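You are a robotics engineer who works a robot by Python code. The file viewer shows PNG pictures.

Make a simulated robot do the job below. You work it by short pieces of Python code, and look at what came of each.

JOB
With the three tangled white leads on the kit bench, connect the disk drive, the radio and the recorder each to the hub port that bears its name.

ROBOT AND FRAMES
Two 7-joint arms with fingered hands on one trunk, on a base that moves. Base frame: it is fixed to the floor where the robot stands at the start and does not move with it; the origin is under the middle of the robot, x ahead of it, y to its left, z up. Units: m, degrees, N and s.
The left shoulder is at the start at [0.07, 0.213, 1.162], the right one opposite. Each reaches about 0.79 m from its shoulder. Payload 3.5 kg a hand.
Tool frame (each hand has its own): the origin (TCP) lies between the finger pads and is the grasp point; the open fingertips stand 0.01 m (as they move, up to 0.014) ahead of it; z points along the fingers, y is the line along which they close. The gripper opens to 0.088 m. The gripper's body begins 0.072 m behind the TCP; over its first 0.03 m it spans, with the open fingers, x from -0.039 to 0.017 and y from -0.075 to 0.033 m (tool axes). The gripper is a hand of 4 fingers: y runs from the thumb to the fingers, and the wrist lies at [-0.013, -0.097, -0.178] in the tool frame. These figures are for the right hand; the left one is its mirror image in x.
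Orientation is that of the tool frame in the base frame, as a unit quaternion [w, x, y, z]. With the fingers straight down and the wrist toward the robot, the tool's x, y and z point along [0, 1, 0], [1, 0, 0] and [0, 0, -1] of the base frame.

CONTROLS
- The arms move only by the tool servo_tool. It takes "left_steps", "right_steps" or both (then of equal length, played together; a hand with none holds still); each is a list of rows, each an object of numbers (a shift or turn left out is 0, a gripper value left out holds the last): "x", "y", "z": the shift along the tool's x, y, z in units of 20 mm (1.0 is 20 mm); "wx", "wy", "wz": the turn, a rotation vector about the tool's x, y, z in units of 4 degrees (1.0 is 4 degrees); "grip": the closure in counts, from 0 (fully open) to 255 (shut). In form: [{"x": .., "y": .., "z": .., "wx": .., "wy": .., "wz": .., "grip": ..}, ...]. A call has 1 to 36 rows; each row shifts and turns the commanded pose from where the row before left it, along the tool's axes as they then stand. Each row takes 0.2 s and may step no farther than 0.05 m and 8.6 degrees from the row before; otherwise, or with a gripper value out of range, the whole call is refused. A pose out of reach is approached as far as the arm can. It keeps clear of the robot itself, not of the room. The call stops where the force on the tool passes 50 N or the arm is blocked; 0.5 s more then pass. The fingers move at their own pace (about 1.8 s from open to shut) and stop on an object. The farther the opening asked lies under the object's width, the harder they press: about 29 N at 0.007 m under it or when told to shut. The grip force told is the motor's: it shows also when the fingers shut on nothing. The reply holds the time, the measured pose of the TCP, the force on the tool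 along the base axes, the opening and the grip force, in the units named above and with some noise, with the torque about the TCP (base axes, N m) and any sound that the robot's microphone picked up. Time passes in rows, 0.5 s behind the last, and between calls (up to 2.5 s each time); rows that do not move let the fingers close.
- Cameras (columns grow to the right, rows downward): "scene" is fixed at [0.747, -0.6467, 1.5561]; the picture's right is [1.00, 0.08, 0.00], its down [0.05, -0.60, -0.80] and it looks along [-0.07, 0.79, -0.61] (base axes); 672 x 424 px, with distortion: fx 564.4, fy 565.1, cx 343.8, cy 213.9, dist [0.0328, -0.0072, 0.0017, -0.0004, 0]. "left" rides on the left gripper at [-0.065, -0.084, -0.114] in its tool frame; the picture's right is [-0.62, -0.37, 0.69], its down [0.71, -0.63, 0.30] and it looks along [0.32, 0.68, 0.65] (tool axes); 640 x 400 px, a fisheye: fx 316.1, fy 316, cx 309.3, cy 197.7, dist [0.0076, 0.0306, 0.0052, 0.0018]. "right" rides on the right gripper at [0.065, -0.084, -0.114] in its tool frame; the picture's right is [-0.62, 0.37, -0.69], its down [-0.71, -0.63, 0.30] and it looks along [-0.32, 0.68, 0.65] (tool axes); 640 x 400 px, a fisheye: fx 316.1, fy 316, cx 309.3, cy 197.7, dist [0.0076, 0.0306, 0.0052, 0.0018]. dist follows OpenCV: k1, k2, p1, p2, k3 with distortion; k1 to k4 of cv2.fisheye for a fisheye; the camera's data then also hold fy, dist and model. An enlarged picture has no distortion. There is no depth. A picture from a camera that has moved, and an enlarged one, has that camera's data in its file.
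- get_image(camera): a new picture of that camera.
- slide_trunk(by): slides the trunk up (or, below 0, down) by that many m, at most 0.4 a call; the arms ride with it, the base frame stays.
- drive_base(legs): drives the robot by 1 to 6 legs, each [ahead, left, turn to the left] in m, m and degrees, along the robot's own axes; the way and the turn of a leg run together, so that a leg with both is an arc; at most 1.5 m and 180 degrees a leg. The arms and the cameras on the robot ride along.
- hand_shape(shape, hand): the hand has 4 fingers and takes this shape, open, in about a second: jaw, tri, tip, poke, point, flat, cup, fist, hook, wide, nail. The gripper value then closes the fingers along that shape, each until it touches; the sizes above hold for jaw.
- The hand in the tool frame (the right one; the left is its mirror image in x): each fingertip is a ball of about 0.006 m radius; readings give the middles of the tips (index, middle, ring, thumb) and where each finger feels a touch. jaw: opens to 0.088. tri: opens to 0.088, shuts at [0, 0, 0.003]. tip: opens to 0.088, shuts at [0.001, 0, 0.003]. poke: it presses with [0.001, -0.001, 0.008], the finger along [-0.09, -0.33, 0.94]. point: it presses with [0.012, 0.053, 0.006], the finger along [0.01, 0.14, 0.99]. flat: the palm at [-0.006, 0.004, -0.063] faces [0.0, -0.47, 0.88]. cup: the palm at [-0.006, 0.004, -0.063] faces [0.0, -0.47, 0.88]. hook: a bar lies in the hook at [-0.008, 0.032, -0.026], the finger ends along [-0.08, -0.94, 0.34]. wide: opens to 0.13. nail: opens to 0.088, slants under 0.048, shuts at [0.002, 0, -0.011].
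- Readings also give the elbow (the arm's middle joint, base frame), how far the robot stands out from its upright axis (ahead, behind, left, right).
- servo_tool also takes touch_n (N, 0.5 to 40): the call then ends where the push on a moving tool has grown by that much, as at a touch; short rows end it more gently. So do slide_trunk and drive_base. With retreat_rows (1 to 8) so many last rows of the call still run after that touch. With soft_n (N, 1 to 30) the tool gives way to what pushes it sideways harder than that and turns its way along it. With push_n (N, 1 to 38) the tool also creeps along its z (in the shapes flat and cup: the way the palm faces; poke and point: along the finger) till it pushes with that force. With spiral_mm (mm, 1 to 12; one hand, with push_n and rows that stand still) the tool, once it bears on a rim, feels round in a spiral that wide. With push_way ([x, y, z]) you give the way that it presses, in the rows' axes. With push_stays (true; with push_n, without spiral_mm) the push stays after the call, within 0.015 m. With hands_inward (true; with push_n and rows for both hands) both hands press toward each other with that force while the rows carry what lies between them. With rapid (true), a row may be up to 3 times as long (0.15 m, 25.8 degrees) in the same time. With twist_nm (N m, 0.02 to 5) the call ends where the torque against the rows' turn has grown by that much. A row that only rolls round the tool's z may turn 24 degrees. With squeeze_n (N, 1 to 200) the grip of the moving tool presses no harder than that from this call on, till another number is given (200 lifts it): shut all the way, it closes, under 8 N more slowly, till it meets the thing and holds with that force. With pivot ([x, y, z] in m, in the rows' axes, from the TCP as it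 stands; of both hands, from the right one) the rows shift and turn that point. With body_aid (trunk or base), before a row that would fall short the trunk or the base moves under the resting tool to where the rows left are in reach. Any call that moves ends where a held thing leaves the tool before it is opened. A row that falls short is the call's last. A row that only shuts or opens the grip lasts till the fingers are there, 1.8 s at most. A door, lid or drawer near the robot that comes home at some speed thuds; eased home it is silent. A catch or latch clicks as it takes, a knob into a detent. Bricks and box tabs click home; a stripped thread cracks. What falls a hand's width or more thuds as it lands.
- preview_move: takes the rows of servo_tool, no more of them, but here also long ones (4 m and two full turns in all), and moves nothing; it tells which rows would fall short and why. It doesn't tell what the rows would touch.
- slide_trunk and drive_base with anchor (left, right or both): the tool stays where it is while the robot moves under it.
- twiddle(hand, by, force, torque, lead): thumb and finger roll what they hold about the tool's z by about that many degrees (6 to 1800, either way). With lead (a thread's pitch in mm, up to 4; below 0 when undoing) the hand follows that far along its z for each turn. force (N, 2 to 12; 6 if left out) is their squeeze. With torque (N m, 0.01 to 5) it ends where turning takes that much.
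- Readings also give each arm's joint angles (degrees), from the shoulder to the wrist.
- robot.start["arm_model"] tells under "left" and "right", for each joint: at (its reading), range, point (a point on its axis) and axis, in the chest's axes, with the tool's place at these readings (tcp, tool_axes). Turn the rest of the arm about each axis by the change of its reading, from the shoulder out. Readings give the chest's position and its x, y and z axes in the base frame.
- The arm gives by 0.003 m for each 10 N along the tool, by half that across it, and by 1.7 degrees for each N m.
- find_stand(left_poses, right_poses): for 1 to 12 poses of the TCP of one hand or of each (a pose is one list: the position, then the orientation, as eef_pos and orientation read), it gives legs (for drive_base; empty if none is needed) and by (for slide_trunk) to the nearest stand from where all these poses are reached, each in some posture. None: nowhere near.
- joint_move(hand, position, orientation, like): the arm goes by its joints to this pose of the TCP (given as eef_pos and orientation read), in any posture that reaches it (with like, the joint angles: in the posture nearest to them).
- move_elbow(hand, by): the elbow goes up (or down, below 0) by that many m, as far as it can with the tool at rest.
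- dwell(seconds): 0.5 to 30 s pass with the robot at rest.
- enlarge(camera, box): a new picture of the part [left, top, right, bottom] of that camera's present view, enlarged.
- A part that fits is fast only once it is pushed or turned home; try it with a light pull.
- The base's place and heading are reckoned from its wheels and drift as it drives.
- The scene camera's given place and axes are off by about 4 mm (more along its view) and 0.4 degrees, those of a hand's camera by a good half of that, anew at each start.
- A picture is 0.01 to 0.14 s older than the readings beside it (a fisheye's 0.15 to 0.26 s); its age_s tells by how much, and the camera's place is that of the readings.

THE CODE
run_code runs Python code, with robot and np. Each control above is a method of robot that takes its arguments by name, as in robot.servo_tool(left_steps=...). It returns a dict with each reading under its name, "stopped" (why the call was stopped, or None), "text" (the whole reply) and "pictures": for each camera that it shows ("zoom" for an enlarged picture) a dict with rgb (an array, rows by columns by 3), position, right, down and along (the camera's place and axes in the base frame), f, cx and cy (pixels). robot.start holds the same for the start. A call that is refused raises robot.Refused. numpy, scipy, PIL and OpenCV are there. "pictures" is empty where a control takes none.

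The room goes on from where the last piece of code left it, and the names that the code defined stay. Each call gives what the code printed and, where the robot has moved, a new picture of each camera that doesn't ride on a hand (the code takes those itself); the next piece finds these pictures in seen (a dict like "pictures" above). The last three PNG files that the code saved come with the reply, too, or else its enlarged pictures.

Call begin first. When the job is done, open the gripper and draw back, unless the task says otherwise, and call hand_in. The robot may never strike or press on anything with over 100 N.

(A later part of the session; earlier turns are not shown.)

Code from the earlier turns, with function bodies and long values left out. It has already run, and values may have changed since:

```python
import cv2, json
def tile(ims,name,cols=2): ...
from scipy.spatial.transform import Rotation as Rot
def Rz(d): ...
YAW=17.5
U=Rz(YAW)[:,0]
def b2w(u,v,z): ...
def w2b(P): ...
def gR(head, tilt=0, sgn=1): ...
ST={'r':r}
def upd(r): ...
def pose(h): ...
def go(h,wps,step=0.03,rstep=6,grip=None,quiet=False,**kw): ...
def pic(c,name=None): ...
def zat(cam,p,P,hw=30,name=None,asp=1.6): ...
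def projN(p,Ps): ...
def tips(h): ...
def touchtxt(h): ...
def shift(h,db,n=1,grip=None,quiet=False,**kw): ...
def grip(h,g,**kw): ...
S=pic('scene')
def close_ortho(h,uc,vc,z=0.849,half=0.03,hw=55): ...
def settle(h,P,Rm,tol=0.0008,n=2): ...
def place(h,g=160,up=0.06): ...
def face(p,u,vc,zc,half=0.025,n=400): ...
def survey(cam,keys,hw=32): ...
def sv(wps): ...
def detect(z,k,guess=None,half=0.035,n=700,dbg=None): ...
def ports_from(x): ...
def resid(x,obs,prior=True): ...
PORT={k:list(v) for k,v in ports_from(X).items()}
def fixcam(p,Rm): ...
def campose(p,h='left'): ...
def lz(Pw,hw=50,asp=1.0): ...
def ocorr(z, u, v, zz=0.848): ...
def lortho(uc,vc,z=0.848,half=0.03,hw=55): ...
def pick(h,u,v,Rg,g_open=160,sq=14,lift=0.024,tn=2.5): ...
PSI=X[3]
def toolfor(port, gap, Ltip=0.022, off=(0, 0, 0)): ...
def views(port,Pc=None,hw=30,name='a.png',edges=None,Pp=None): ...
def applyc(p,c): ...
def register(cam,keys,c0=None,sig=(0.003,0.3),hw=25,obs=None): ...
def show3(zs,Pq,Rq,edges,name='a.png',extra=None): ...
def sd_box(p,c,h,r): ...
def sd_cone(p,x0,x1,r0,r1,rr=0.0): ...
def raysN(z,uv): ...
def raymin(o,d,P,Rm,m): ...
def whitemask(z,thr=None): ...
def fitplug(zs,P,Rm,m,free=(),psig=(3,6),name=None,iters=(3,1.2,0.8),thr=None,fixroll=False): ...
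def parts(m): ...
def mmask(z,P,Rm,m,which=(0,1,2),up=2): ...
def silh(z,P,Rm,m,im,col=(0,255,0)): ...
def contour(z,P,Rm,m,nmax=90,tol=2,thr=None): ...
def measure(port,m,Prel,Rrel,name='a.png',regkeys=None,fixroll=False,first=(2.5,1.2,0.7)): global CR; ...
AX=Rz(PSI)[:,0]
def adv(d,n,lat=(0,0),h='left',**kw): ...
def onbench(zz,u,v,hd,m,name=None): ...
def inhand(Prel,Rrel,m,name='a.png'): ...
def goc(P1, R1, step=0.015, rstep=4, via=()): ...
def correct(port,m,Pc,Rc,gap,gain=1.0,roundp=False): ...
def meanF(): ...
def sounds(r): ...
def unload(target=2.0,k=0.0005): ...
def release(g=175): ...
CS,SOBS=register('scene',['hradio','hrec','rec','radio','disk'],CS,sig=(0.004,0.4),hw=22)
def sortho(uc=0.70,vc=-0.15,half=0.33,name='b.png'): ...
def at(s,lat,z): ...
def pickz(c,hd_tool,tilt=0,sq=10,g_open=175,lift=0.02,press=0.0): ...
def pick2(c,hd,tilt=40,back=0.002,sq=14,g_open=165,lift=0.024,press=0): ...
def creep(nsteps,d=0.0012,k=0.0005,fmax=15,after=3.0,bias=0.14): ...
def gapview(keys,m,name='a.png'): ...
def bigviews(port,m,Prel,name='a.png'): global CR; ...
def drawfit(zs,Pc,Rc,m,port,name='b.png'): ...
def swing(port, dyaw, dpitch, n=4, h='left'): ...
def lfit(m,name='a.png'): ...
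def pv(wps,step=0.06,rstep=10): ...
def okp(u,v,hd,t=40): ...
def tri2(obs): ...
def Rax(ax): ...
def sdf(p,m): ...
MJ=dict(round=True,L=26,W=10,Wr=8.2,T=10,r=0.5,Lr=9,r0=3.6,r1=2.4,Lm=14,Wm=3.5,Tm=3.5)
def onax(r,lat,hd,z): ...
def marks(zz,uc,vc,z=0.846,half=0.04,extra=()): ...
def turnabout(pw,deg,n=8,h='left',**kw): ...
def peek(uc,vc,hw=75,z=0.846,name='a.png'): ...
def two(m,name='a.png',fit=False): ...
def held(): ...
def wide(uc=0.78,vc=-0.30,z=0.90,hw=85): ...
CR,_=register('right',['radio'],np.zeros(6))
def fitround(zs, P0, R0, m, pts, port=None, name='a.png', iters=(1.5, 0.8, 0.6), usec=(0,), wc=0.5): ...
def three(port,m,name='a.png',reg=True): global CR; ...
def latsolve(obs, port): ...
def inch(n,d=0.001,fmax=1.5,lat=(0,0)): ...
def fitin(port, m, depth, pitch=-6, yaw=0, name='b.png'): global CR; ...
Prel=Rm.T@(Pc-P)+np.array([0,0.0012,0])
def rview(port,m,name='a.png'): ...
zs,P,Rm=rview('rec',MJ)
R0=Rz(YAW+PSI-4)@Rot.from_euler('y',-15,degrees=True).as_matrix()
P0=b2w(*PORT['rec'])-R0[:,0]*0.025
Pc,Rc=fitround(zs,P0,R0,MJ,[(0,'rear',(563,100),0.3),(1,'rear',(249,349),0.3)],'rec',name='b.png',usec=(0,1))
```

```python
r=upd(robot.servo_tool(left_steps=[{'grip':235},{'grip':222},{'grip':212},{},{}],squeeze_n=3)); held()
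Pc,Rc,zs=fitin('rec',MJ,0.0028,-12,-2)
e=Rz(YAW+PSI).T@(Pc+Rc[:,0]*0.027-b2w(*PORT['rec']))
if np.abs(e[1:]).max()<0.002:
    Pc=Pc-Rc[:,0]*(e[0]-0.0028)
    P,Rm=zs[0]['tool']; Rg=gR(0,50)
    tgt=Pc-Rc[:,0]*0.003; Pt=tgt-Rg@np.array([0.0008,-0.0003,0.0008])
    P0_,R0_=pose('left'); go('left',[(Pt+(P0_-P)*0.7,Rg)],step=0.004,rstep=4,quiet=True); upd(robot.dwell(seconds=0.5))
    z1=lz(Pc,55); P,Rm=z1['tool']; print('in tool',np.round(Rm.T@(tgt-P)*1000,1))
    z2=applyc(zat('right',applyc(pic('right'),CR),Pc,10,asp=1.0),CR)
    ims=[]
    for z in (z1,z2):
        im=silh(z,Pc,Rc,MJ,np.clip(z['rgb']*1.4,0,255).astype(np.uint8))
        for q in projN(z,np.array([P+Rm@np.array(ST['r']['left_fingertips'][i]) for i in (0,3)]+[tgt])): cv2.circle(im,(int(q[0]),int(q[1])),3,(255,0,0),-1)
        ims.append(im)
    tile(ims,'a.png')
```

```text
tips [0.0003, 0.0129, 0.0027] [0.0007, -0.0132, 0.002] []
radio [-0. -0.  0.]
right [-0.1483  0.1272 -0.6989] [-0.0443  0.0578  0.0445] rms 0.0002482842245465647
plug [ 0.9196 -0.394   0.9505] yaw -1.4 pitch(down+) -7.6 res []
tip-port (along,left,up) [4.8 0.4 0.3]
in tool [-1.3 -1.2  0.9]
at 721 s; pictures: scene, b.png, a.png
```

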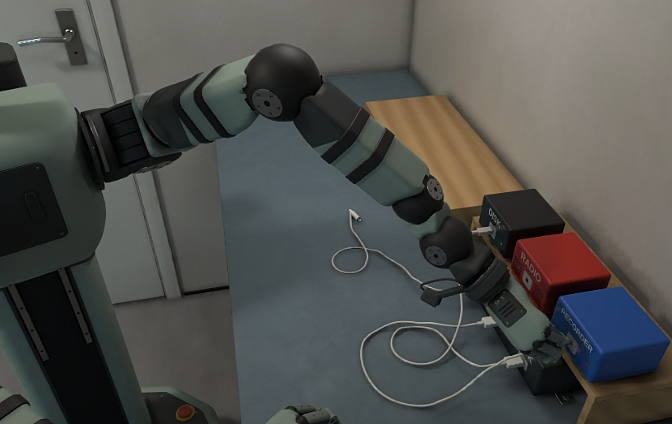

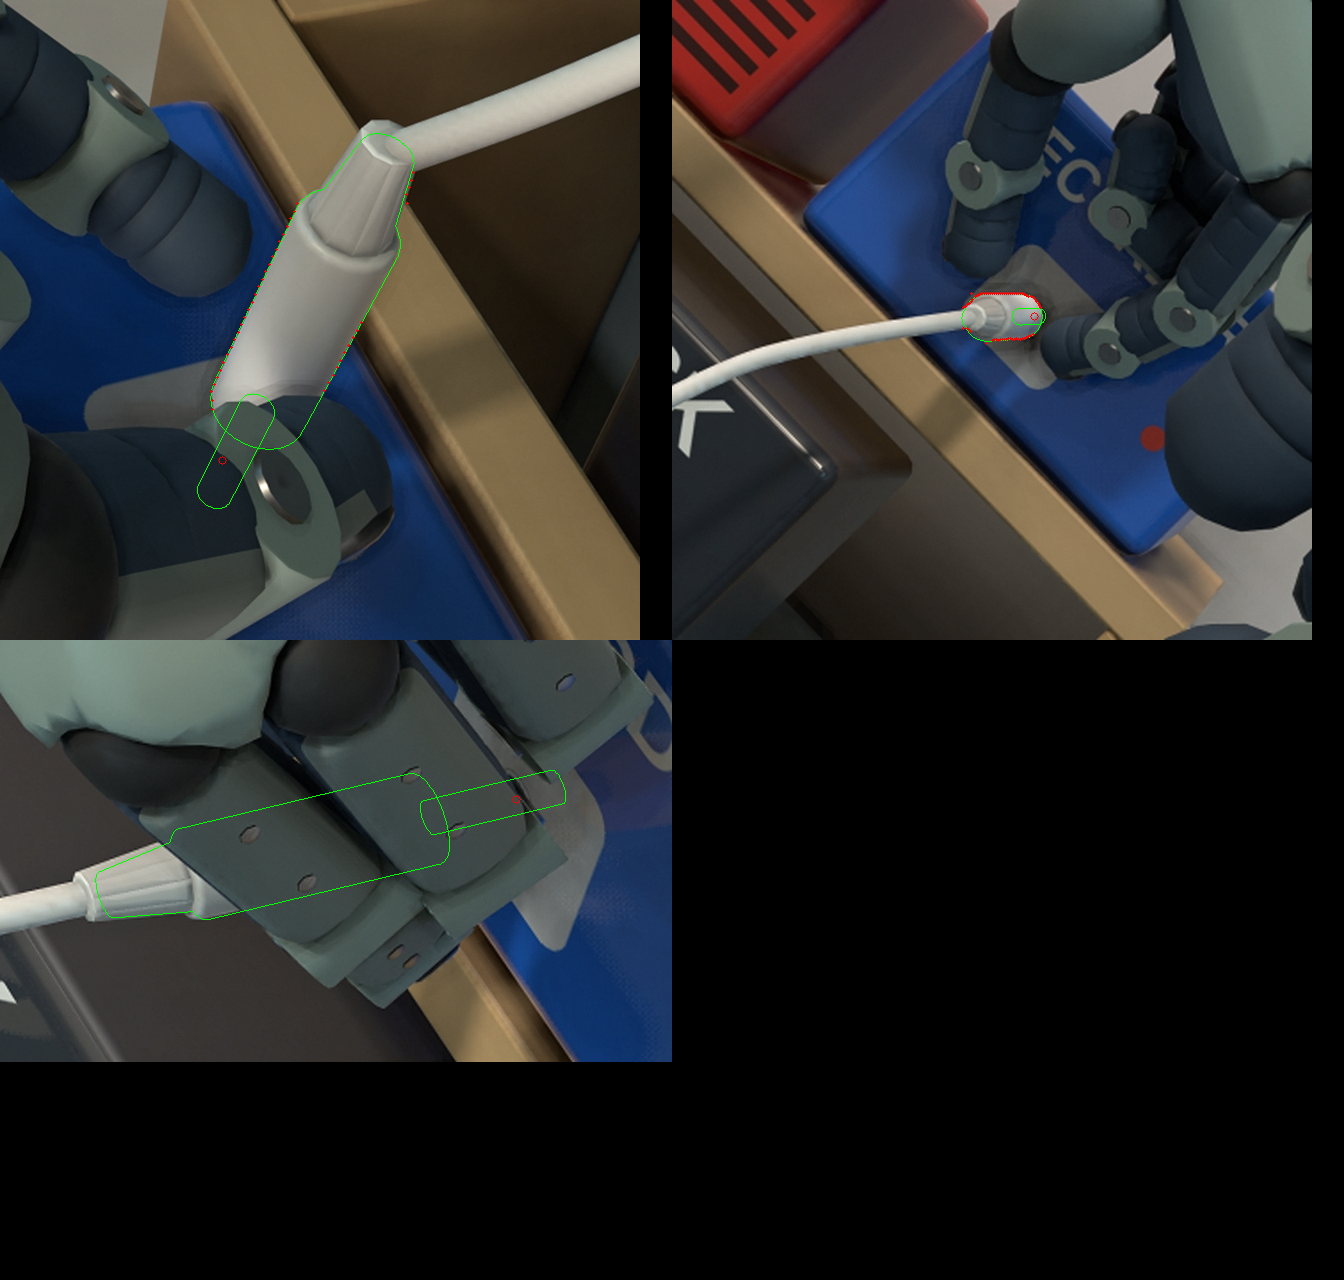

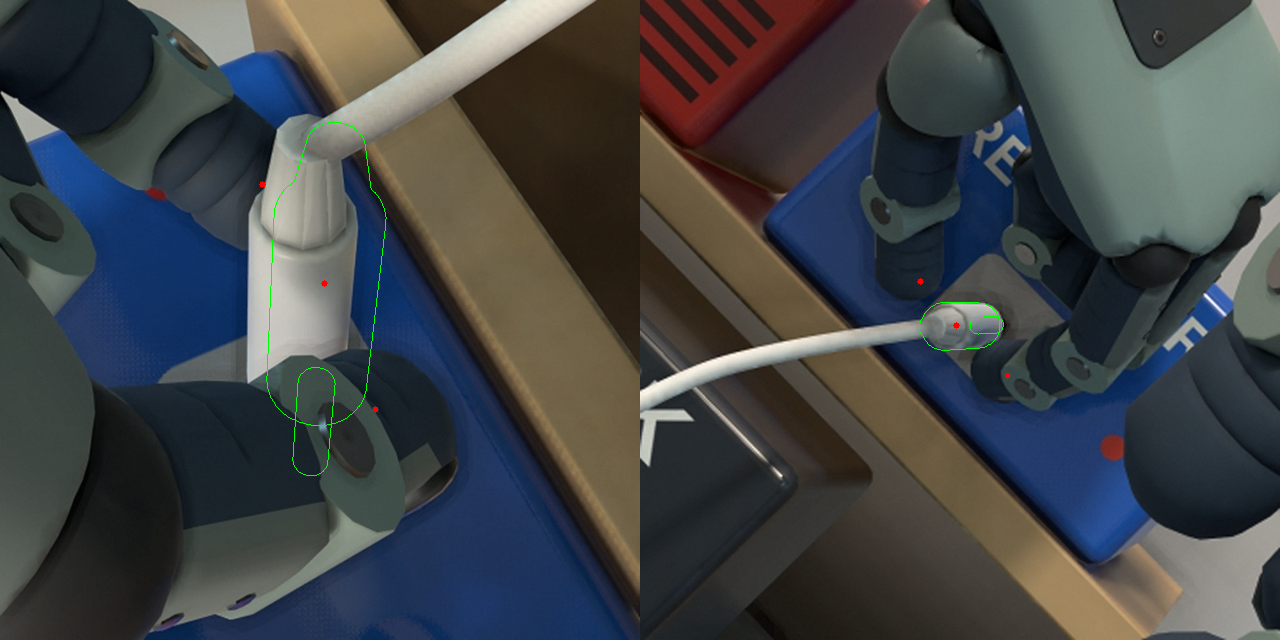

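```python
shift('left',(-0.004,0,0.02),n=4,touch_n=2)
go('left',[(b2w(0.84,-0.39,1.02),gR(0,60))],step=0.015)
ims=[]
for sh in ('poke','fist'):
    r=upd(robot.hand_shape(shape=sh,hand='left')); print(sh,r['left_fingertips'],r['left_opening']); upd(robot.dwell(seconds=0.5))
    P,Rm=pose('left')
    z1=lz(P-Rm[:,2]*0.015,90); z2=zat('right',pic('right'),P-Rm[:,2]*0.02,40,asp=1.0); z3=zat('scene',applyc(S,CS),P-Rm[:,2]*0.02,40)
    tile([np.clip(z['rgb']*1.5,0,255).astype(np.uint8) for z in (z1,z2,z3)],sh+'.png')
```

```text
t=722.5 left b=[ 0.9089 -0.3952  0.9707] F=[-0.4, 0.8, -0.3] mean=None open=0.0154 gf=0.1 q=[131.  22. -31.  83. -15.  16. -64.] stop=None
t=724.3 left b=[ 0.8408 -0.3894  1.0212] F=[0.5, 0.4, -1.0] mean=None open=0.0154 gf=0.0 q=[141.   9. -31. 105.  -7.  30. -63.] stop=None
   err mm [0.8 0.6 1.2] deg 0.2
poke [[-0.0021, 0.0036, 0.0036], [0.0081, -0.003, -0.0372], [0.0211, -0.0046, -0.0428], [-0.01, 0.0009, -0.0308]] 0.0005
fist [[-0.0047, -0.0053, -0.0449], [0.0083, -0.0067, -0.0444], [0.0213, -0.0092, -0.0472], [-0.0187, 0.017, -0.0163]] 0.0005
at 729 s; pictures: scene, poke.png, fist.png
```

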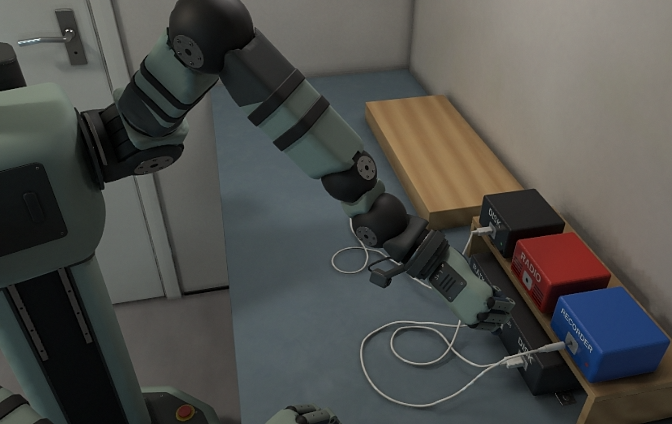

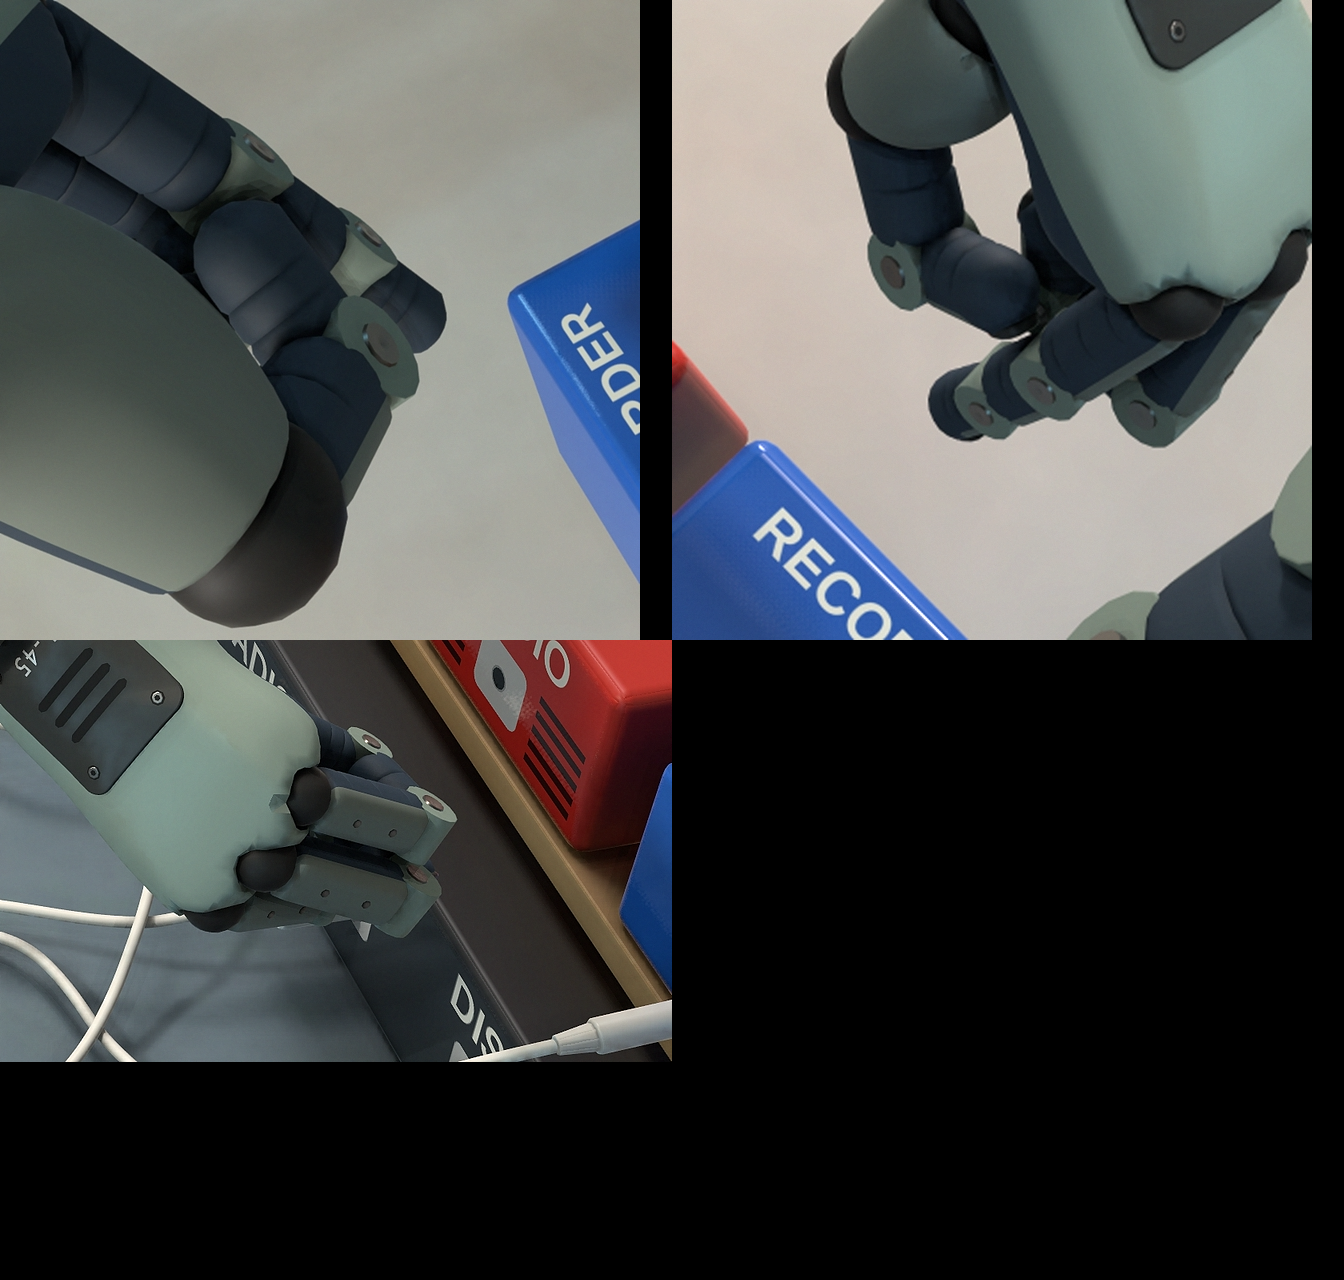

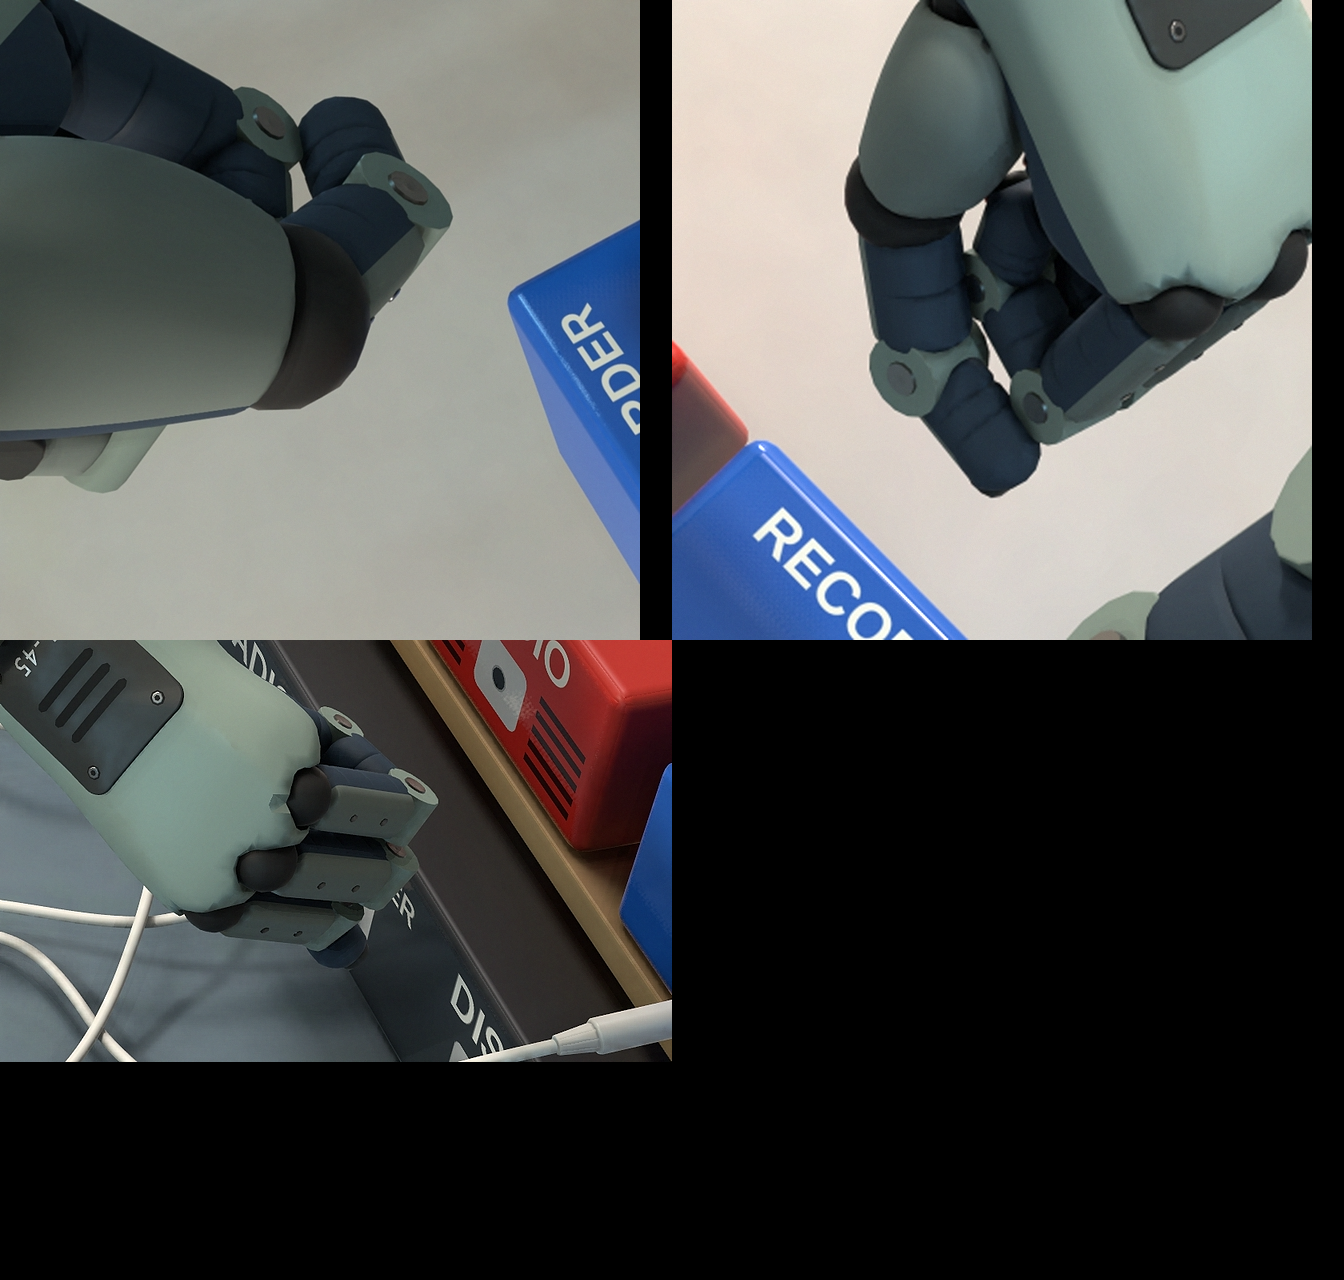

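```python
r=upd(robot.hand_shape(shape='poke',hand='left')); print(r['left_fingertips'])
def pokeR(pitch=8,roll=50,yaw=0):
    f=np.array([0.09,-0.33,0.94]); f/=np.linalg.norm(f)
    a=np.array([0,-1.0,0]); a-=f*(a@f); a/=np.linalg.norm(a)
    Rw=Rz(YAW+PSI+yaw)@Rot.from_euler('y',pitch,degrees=True).as_matrix()
    d=Rw[:,0]; w=Rw[:,1]*np.cos(np.radians(roll))+Rw[:,2]*np.sin(np.radians(roll))
    return np.array([d,w,np.cross(d,w)]).T@np.array([f,a,np.cross(f,a)])
TIPC=np.array([-0.0015,0.0025,0.0032])
rear=b2w(0.8966,-0.3934,0.9474)
for roll in (30,50,70):
    Rg=pokeR(8,roll); Pt=rear-Rg@TIPC
    print(roll,'cam',w2b(Pt+Rg@np.array([-0.065,-0.084,-0.114])),'wrist',w2b(Pt+Rg@np.array([0.013,-0.097,-0.178])))
    pv([(Pt+b2w(-0.05,0,0.05),Rg),(Pt-U*0.02,Rg),(Pt+U*0.015,Rg)])
```

```text
[[-0.0006, 0.0103, 0.0053], [0.0076, -0.0032, -0.0359], [0.0205, -0.006, -0.0425], [-0.0276, 0.0345, -0.0261]]
30 cam [ 0.81   -0.2631  0.9754] wrist [ 0.7742 -0.2789  1.0693]
    6 every row is in reach
50 cam [ 0.8164 -0.2764  1.0191] wrist [ 0.7796 -0.3214  1.1026]
    8 every row is in reach
70 cam [ 0.822  -0.304   1.0556] wrist [ 0.7829 -0.3729  1.1194]
    10 every row is in reach
at 730 s; pictures: scene
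```

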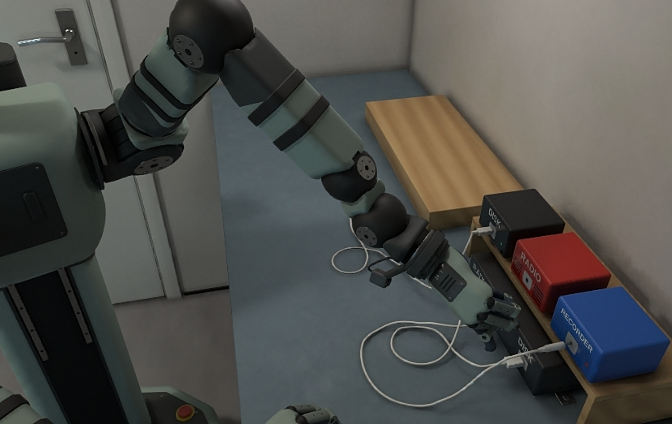

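```python
upd(robot.dwell(seconds=1)); print(ST['r']['left_fingertips'])
r=upd(robot.hand_shape(shape='tip',hand='left')); upd(robot.dwell(seconds=1)); print(ST['r']['left_fingertips'])
r=upd(robot.hand_shape(shape='poke',hand='left')); upd(robot.dwell(seconds=1)); print(ST['r']['left_fingertips'])
```

```text
[[-0.0042, -0.0087, -0.0011], [0.0072, -0.0032, -0.0392], [0.0209, -0.0058, -0.0462], [-0.0133, 0.0059, -0.0321]]
[[-0.0001, 0.048, 0.0019], [0.0072, -0.0032, -0.0392], [0.0209, -0.0058, -0.0462], [-0.0002, -0.0501, 0.0008]]
[[-0.0017, -0.0001, 0.0023], [0.0077, -0.0028, -0.0392], [0.0212, -0.0056, -0.0475], [-0.0052, -0.0041, -0.0333]]
at 736 s; pictures: scene
```

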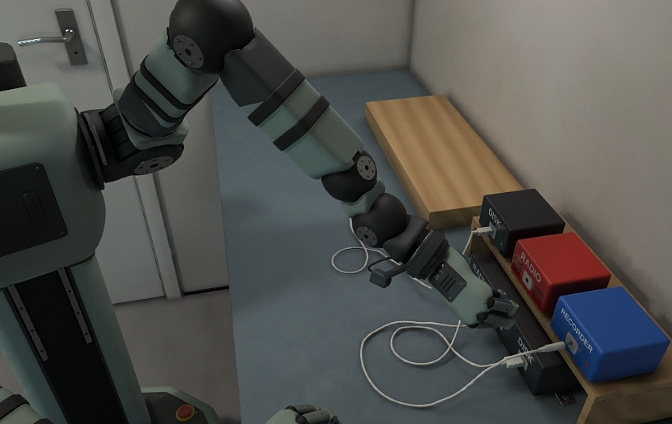

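```python
upd(robot.dwell(seconds=0.5)); TIPC=np.array(ST['r']['left_fingertips'][0]); print(TIPC)
Rg=pokeR(8,40); Pt=rear-Rg@TIPC
go('left',[(Pt+b2w(-0.05,0,0.05),Rg),(Pt+b2w(-0.022,0,0.014),Rg)],step=0.012,rstep=5); upd(robot.dwell(seconds=0.5)); print(ST['r']['left_fingertips'])
def pview(port,Pq,name='a.png',hw=40):
    z1=lz(Pq,hw); P,Rm=z1['tool']
    z2=applyc(zat('right',applyc(pic('right'),CR),Pq,14,asp=1.0),CR)
    z3=applyc(zat('scene',applyc(S,CS),Pq+U*0.01,20),CS)
    zs=[z1,z2,z3]; ims=[]; T=P+Rm@np.array(ST['r']['left_fingertips'][0]); print('tip',w2b(T),'tip-port',np.round(Rz(YAW+PSI).T@(T-b2w(*PORT[port]))*1000,1))
    for z in zs:
        im=np.clip(z['rgb']*1.4,0,255).astype(np.uint8)
        A=b2w(*PORT[port]); q=projN(z,np.array([A,A-Rz(YAW+PSI)[:,0]*0.06,T])); cv2.line(im,tuple(int(x) for x in q[0]),tuple(int(x) for x in q[1]),(255,0,0),1)
        cv2.circle(im,tuple(int(x) for x in q[2]),int(z['f']*0.006/np.linalg.norm(T-z['position'])),(0,255,0),1); ims.append(im)
    tile(ims,name); return zs,P,Rm
zs,P,Rm=pview('rec',rear+U*0.008,hw=55)
```

```text
[-0.0017 -0.0001  0.0023]
t=740.1 left b=[ 0.873  -0.3961  0.9627] F=[-0.3, 0.1, -0.5] mean=None open=0.0 gf=0.0 q=[ 128.   12.  -41.   88.  -28.   10. -101.] stop=None
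   err mm [ 0.1 -2.  -0.8] deg 0.32
[[-0.0017, -0.0001, 0.0023], [0.0077, -0.0028, -0.0392], [0.0212, -0.0056, -0.0475], [-0.0052, -0.0041, -0.0333]]
tip [ 0.8747 -0.3953  0.9594] tip-port [-66.9   1.    5.6]
at 741 s; pictures: scene, a.png
```

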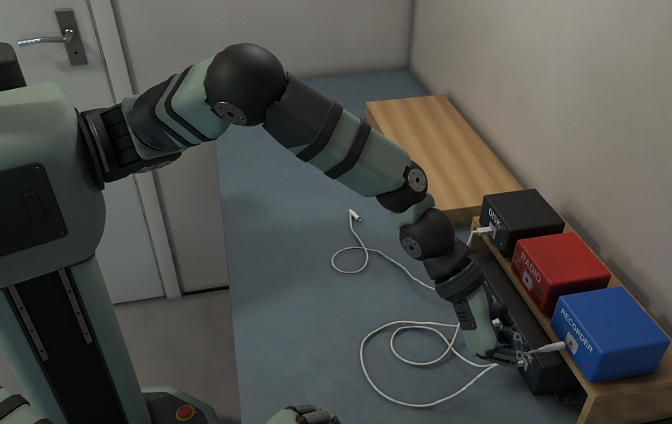

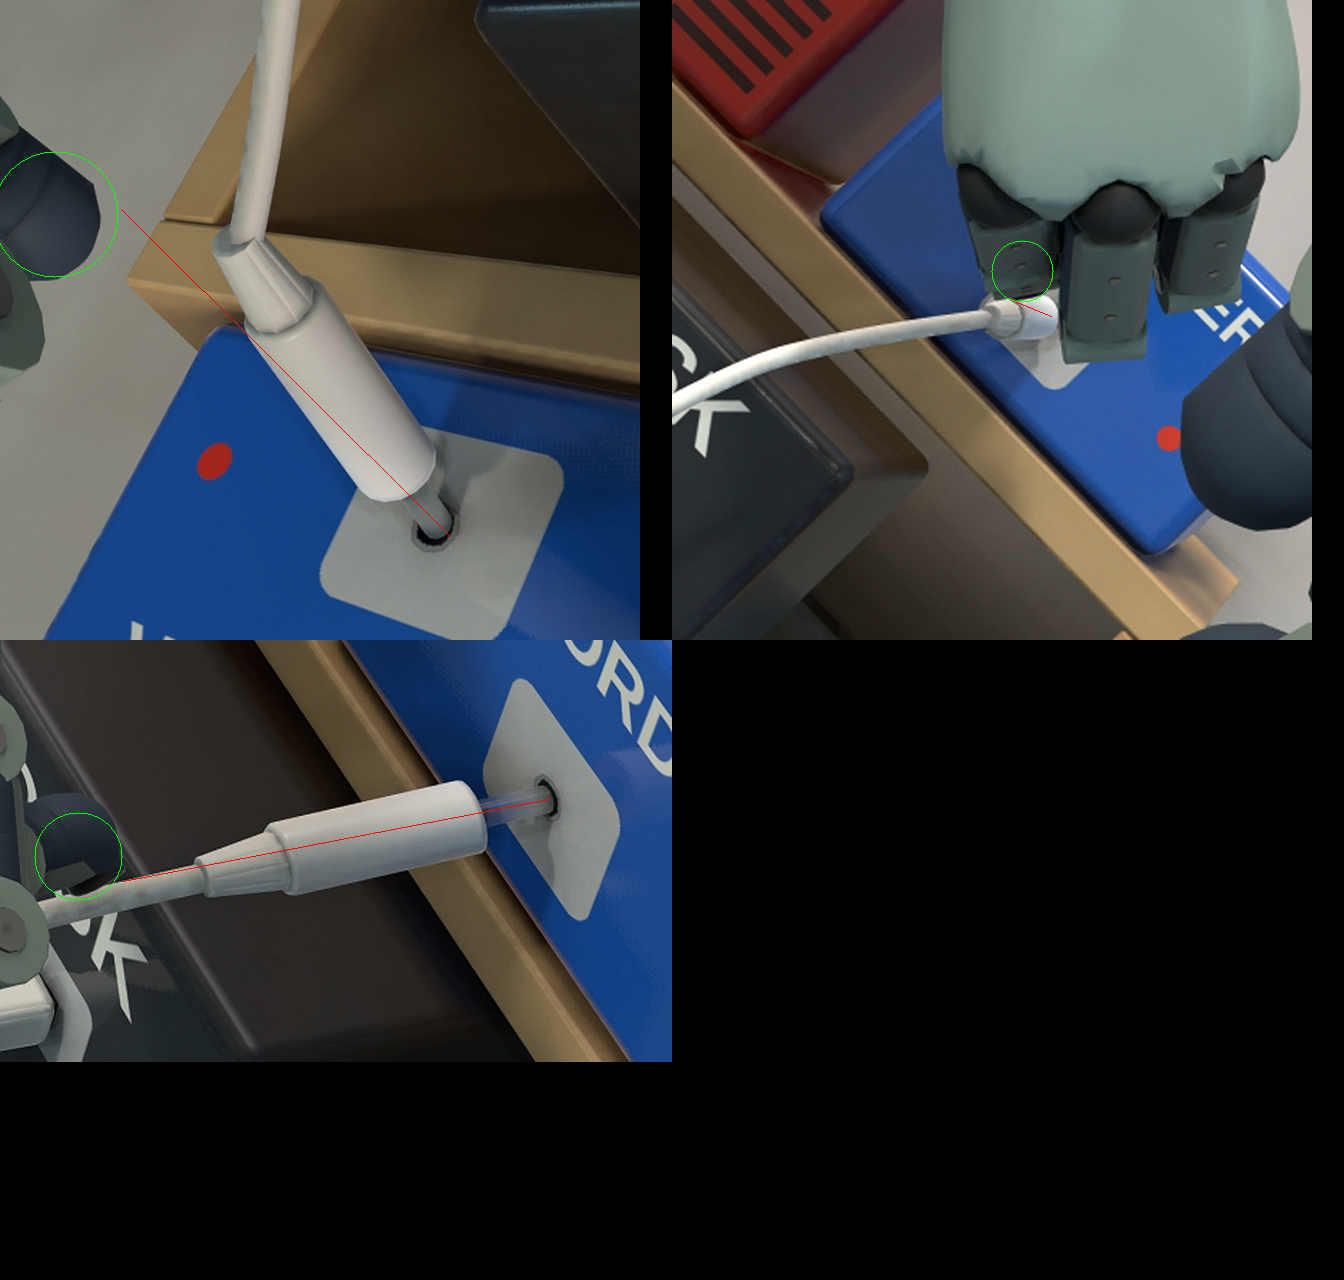

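```python
Xr,e1=tri2([(zs[0],(235,243)),(zs[2],(202,236))]); Xb,e2=tri2([(zs[0],(41,217)),(zs[2],(77,198))]); Xh,e3=tri2([(zs[0],(435,528)),(zs[2],(547,158))])
Rp=Rz(YAW+PSI); print('rear',Rp.T@(Xr-Xh)*1000,e1,'ball',Rp.T@(Xb-Xh)*1000,e2,'hole-PORT',Rp.T@(Xh-b2w(*PORT['rec']))*1000,e3)
d=Xr-Rp[:,0]*0.010-Xb; print(w2b(d)*1000)
shift('left',w2b(d),n=6,touch_n=1.5); upd(robot.dwell(seconds=0.5))
zs,P,Rm=pview('rec',rear+U*0.008,hw=55)
```

```text
rear [-45.8116   2.6273  -5.6986] [0.35 0.35] ball [-66.4141   2.4684   6.8734] [0.84 0.84] hole-PORT [-1.3339 -0.7327  0.5849] [0.56 0.56]
[ 10.5979   0.3488 -12.572 ]
t=742.3 left b=[ 0.8849 -0.3968  0.9505] F=[0.6, 0.4, 0.4] mean=None open=0.0 gf=0.1 q=[ 125.   14.  -41.   85.  -29.   11. -101.] stop=None
tip [ 0.8856 -0.3946  0.9446] tip-port [-55.9   1.6  -9.1]
at 743 s; pictures: scene, a.png
```

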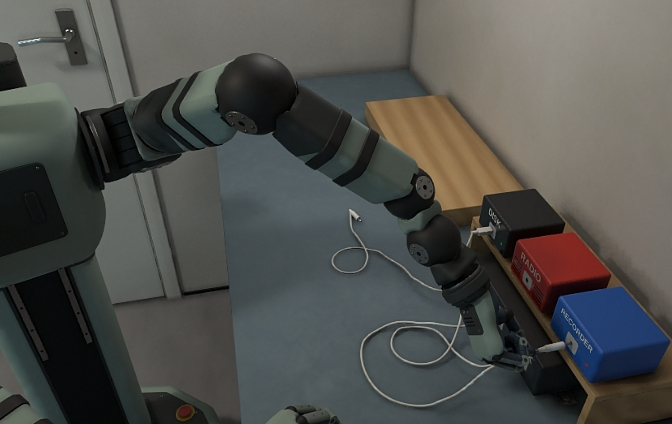

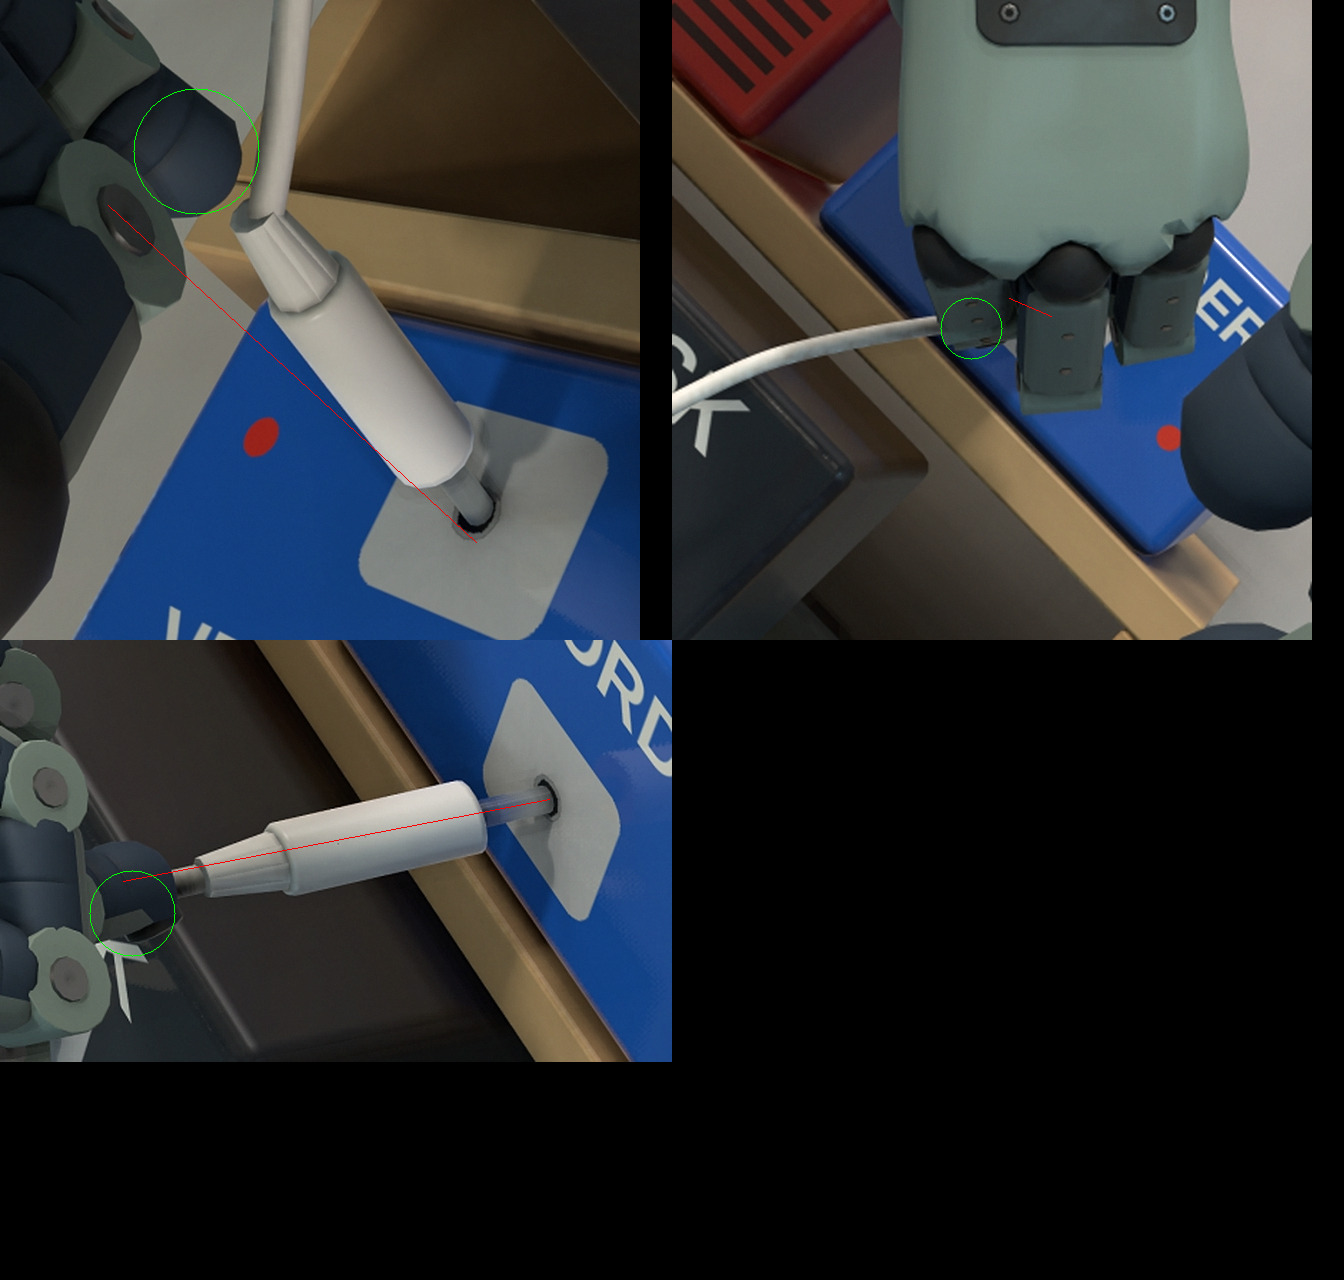

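```python
ustart=w2b(pose('left')[0])
def inch(n,d=0.001,fmax=1.5,lat=(0,0),after=None):
    sn=None
    for i in range(n):
        P,Rm=pose('left'); v=Rm.T@b2w(*(AX*d+np.r_[0,lat]))/0.02
        r=upd(robot.servo_tool(left_steps=[dict(x=float(v[0]),y=float(v[1]),z=float(v[2])),{},{},{}]))
        F=meanF(); ft=r['left_fingertips']
        print(i,np.round((w2b(pose('left')[0])-ustart)*1000,1),'F',np.round(F,1),ft[0],touchtxt('left'),r['stopped'],sounds(r))
        if -F[0]>fmax or r['stopped'] or sounds(r): break
inch(9,fmax=1.6)
zs,P,Rm=pview('rec',rear+U*0.012,hw=55)
```

```text
0 [-1.2  1.8 -0.4] F [-0.  -0.1 -0. ] [-0.0017, -0.0001, 0.0023] [] None []
1 [ 0.6  2.3 -1.6] F [-0.2  0.1 -0.2] [-0.0017, -0.0001, 0.0023] [] None []
2 [ 0.4  2.  -0.1] F [-0.1  0.1  0.3] [-0.0017, -0.0001, 0.0023] [] None []
3 [0.9 1.9 0.2] F [-0.1 -0.2 -0.4] [-0.0017, -0.0001, 0.0023] [] None []
4 [3.7 1.5 0. ] F [-0.2  0.1  0.2] [-0.0016, 0.0008, 0.0032] [] None []
5 [ 3.3  0.3 -0.5] F [-1.8 -0.1 -0.2] [-0.0019, -0.0016, 0.0025] ['left_touch: [[-0.0014, -0.0031, 0.0064], -, -, -]'] None []
tip [ 0.8919 -0.3921  0.9476] tip-port [-49.6   3.9  -6.2]
at 749 s; pictures: scene, a.png
```

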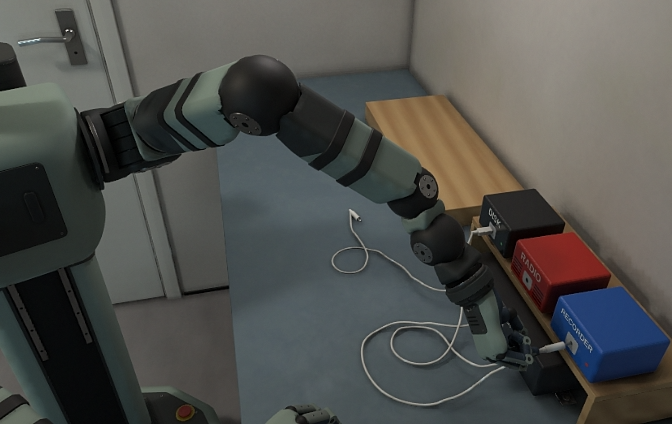

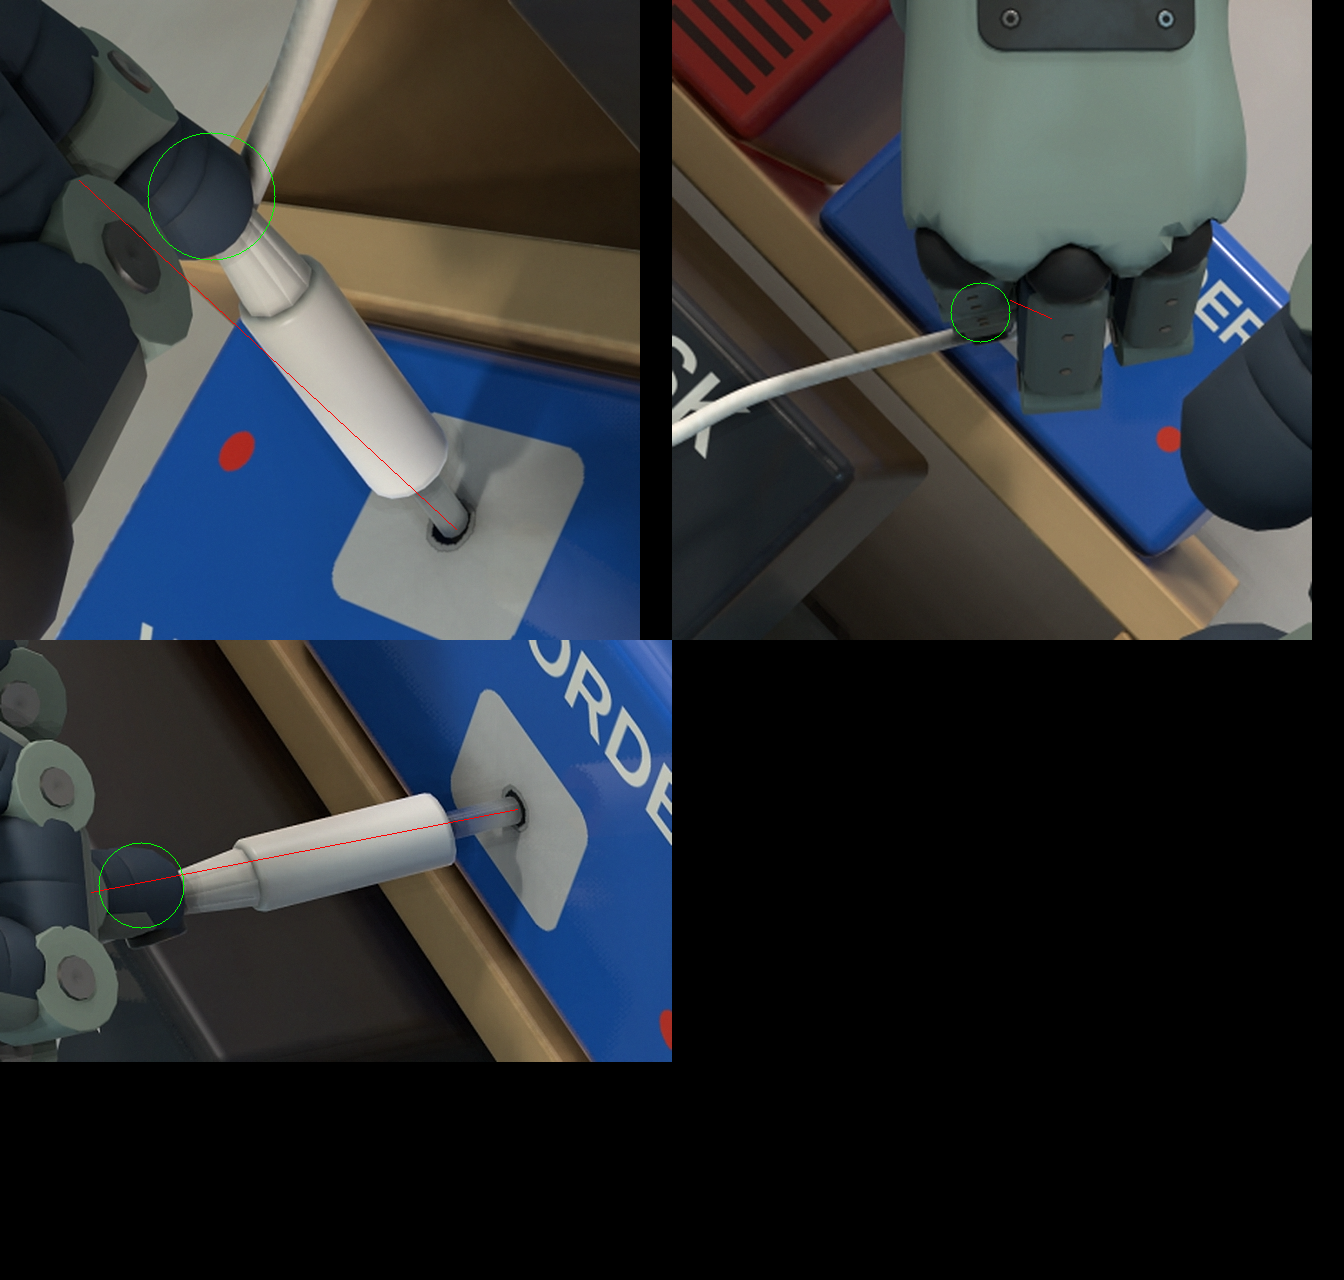

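```python
inch(4,d=0.0002,fmax=5,lat=(-0.00045,0.0015))
zs,P,Rm=pview('rec',rear+U*0.012,hw=55)
```

```text
0 [3.1 1.6 0.9] F [-2.   0.2 -0. ] [-0.0024, 0.0005, 0.0034] ['left_touch: [[-0.0001, -0.001, 0.007], -, -, -]'] None []
1 [ 2.7 -0.8  2.8] F [-2.1  0.3 -0.1] [-0.0018, -0.0002, 0.003] ['left_touch: [[-0.0009, -0.0017, 0.0069], -, -, -]'] None []
2 [5.2 0.  4.2] F [-2.3  0.2 -0.1] [-0.0021, 0.0007, 0.0028] ['left_touch: [[-0.0007, -0.0008, 0.0076], -, -, -]'] None []
3 [4.8 0.3 5.5] F [-1.8  0.2  0. ] [-0.0021, 0.0007, 0.0028] ['left_touch: [[-0.0015, -0.0004, 0.0073], -, -, -]'] None []
tip [ 0.8903 -0.3956  0.9521] tip-port [-51.3   0.5  -1.6]
at 754 s; pictures: scene, a.png
```

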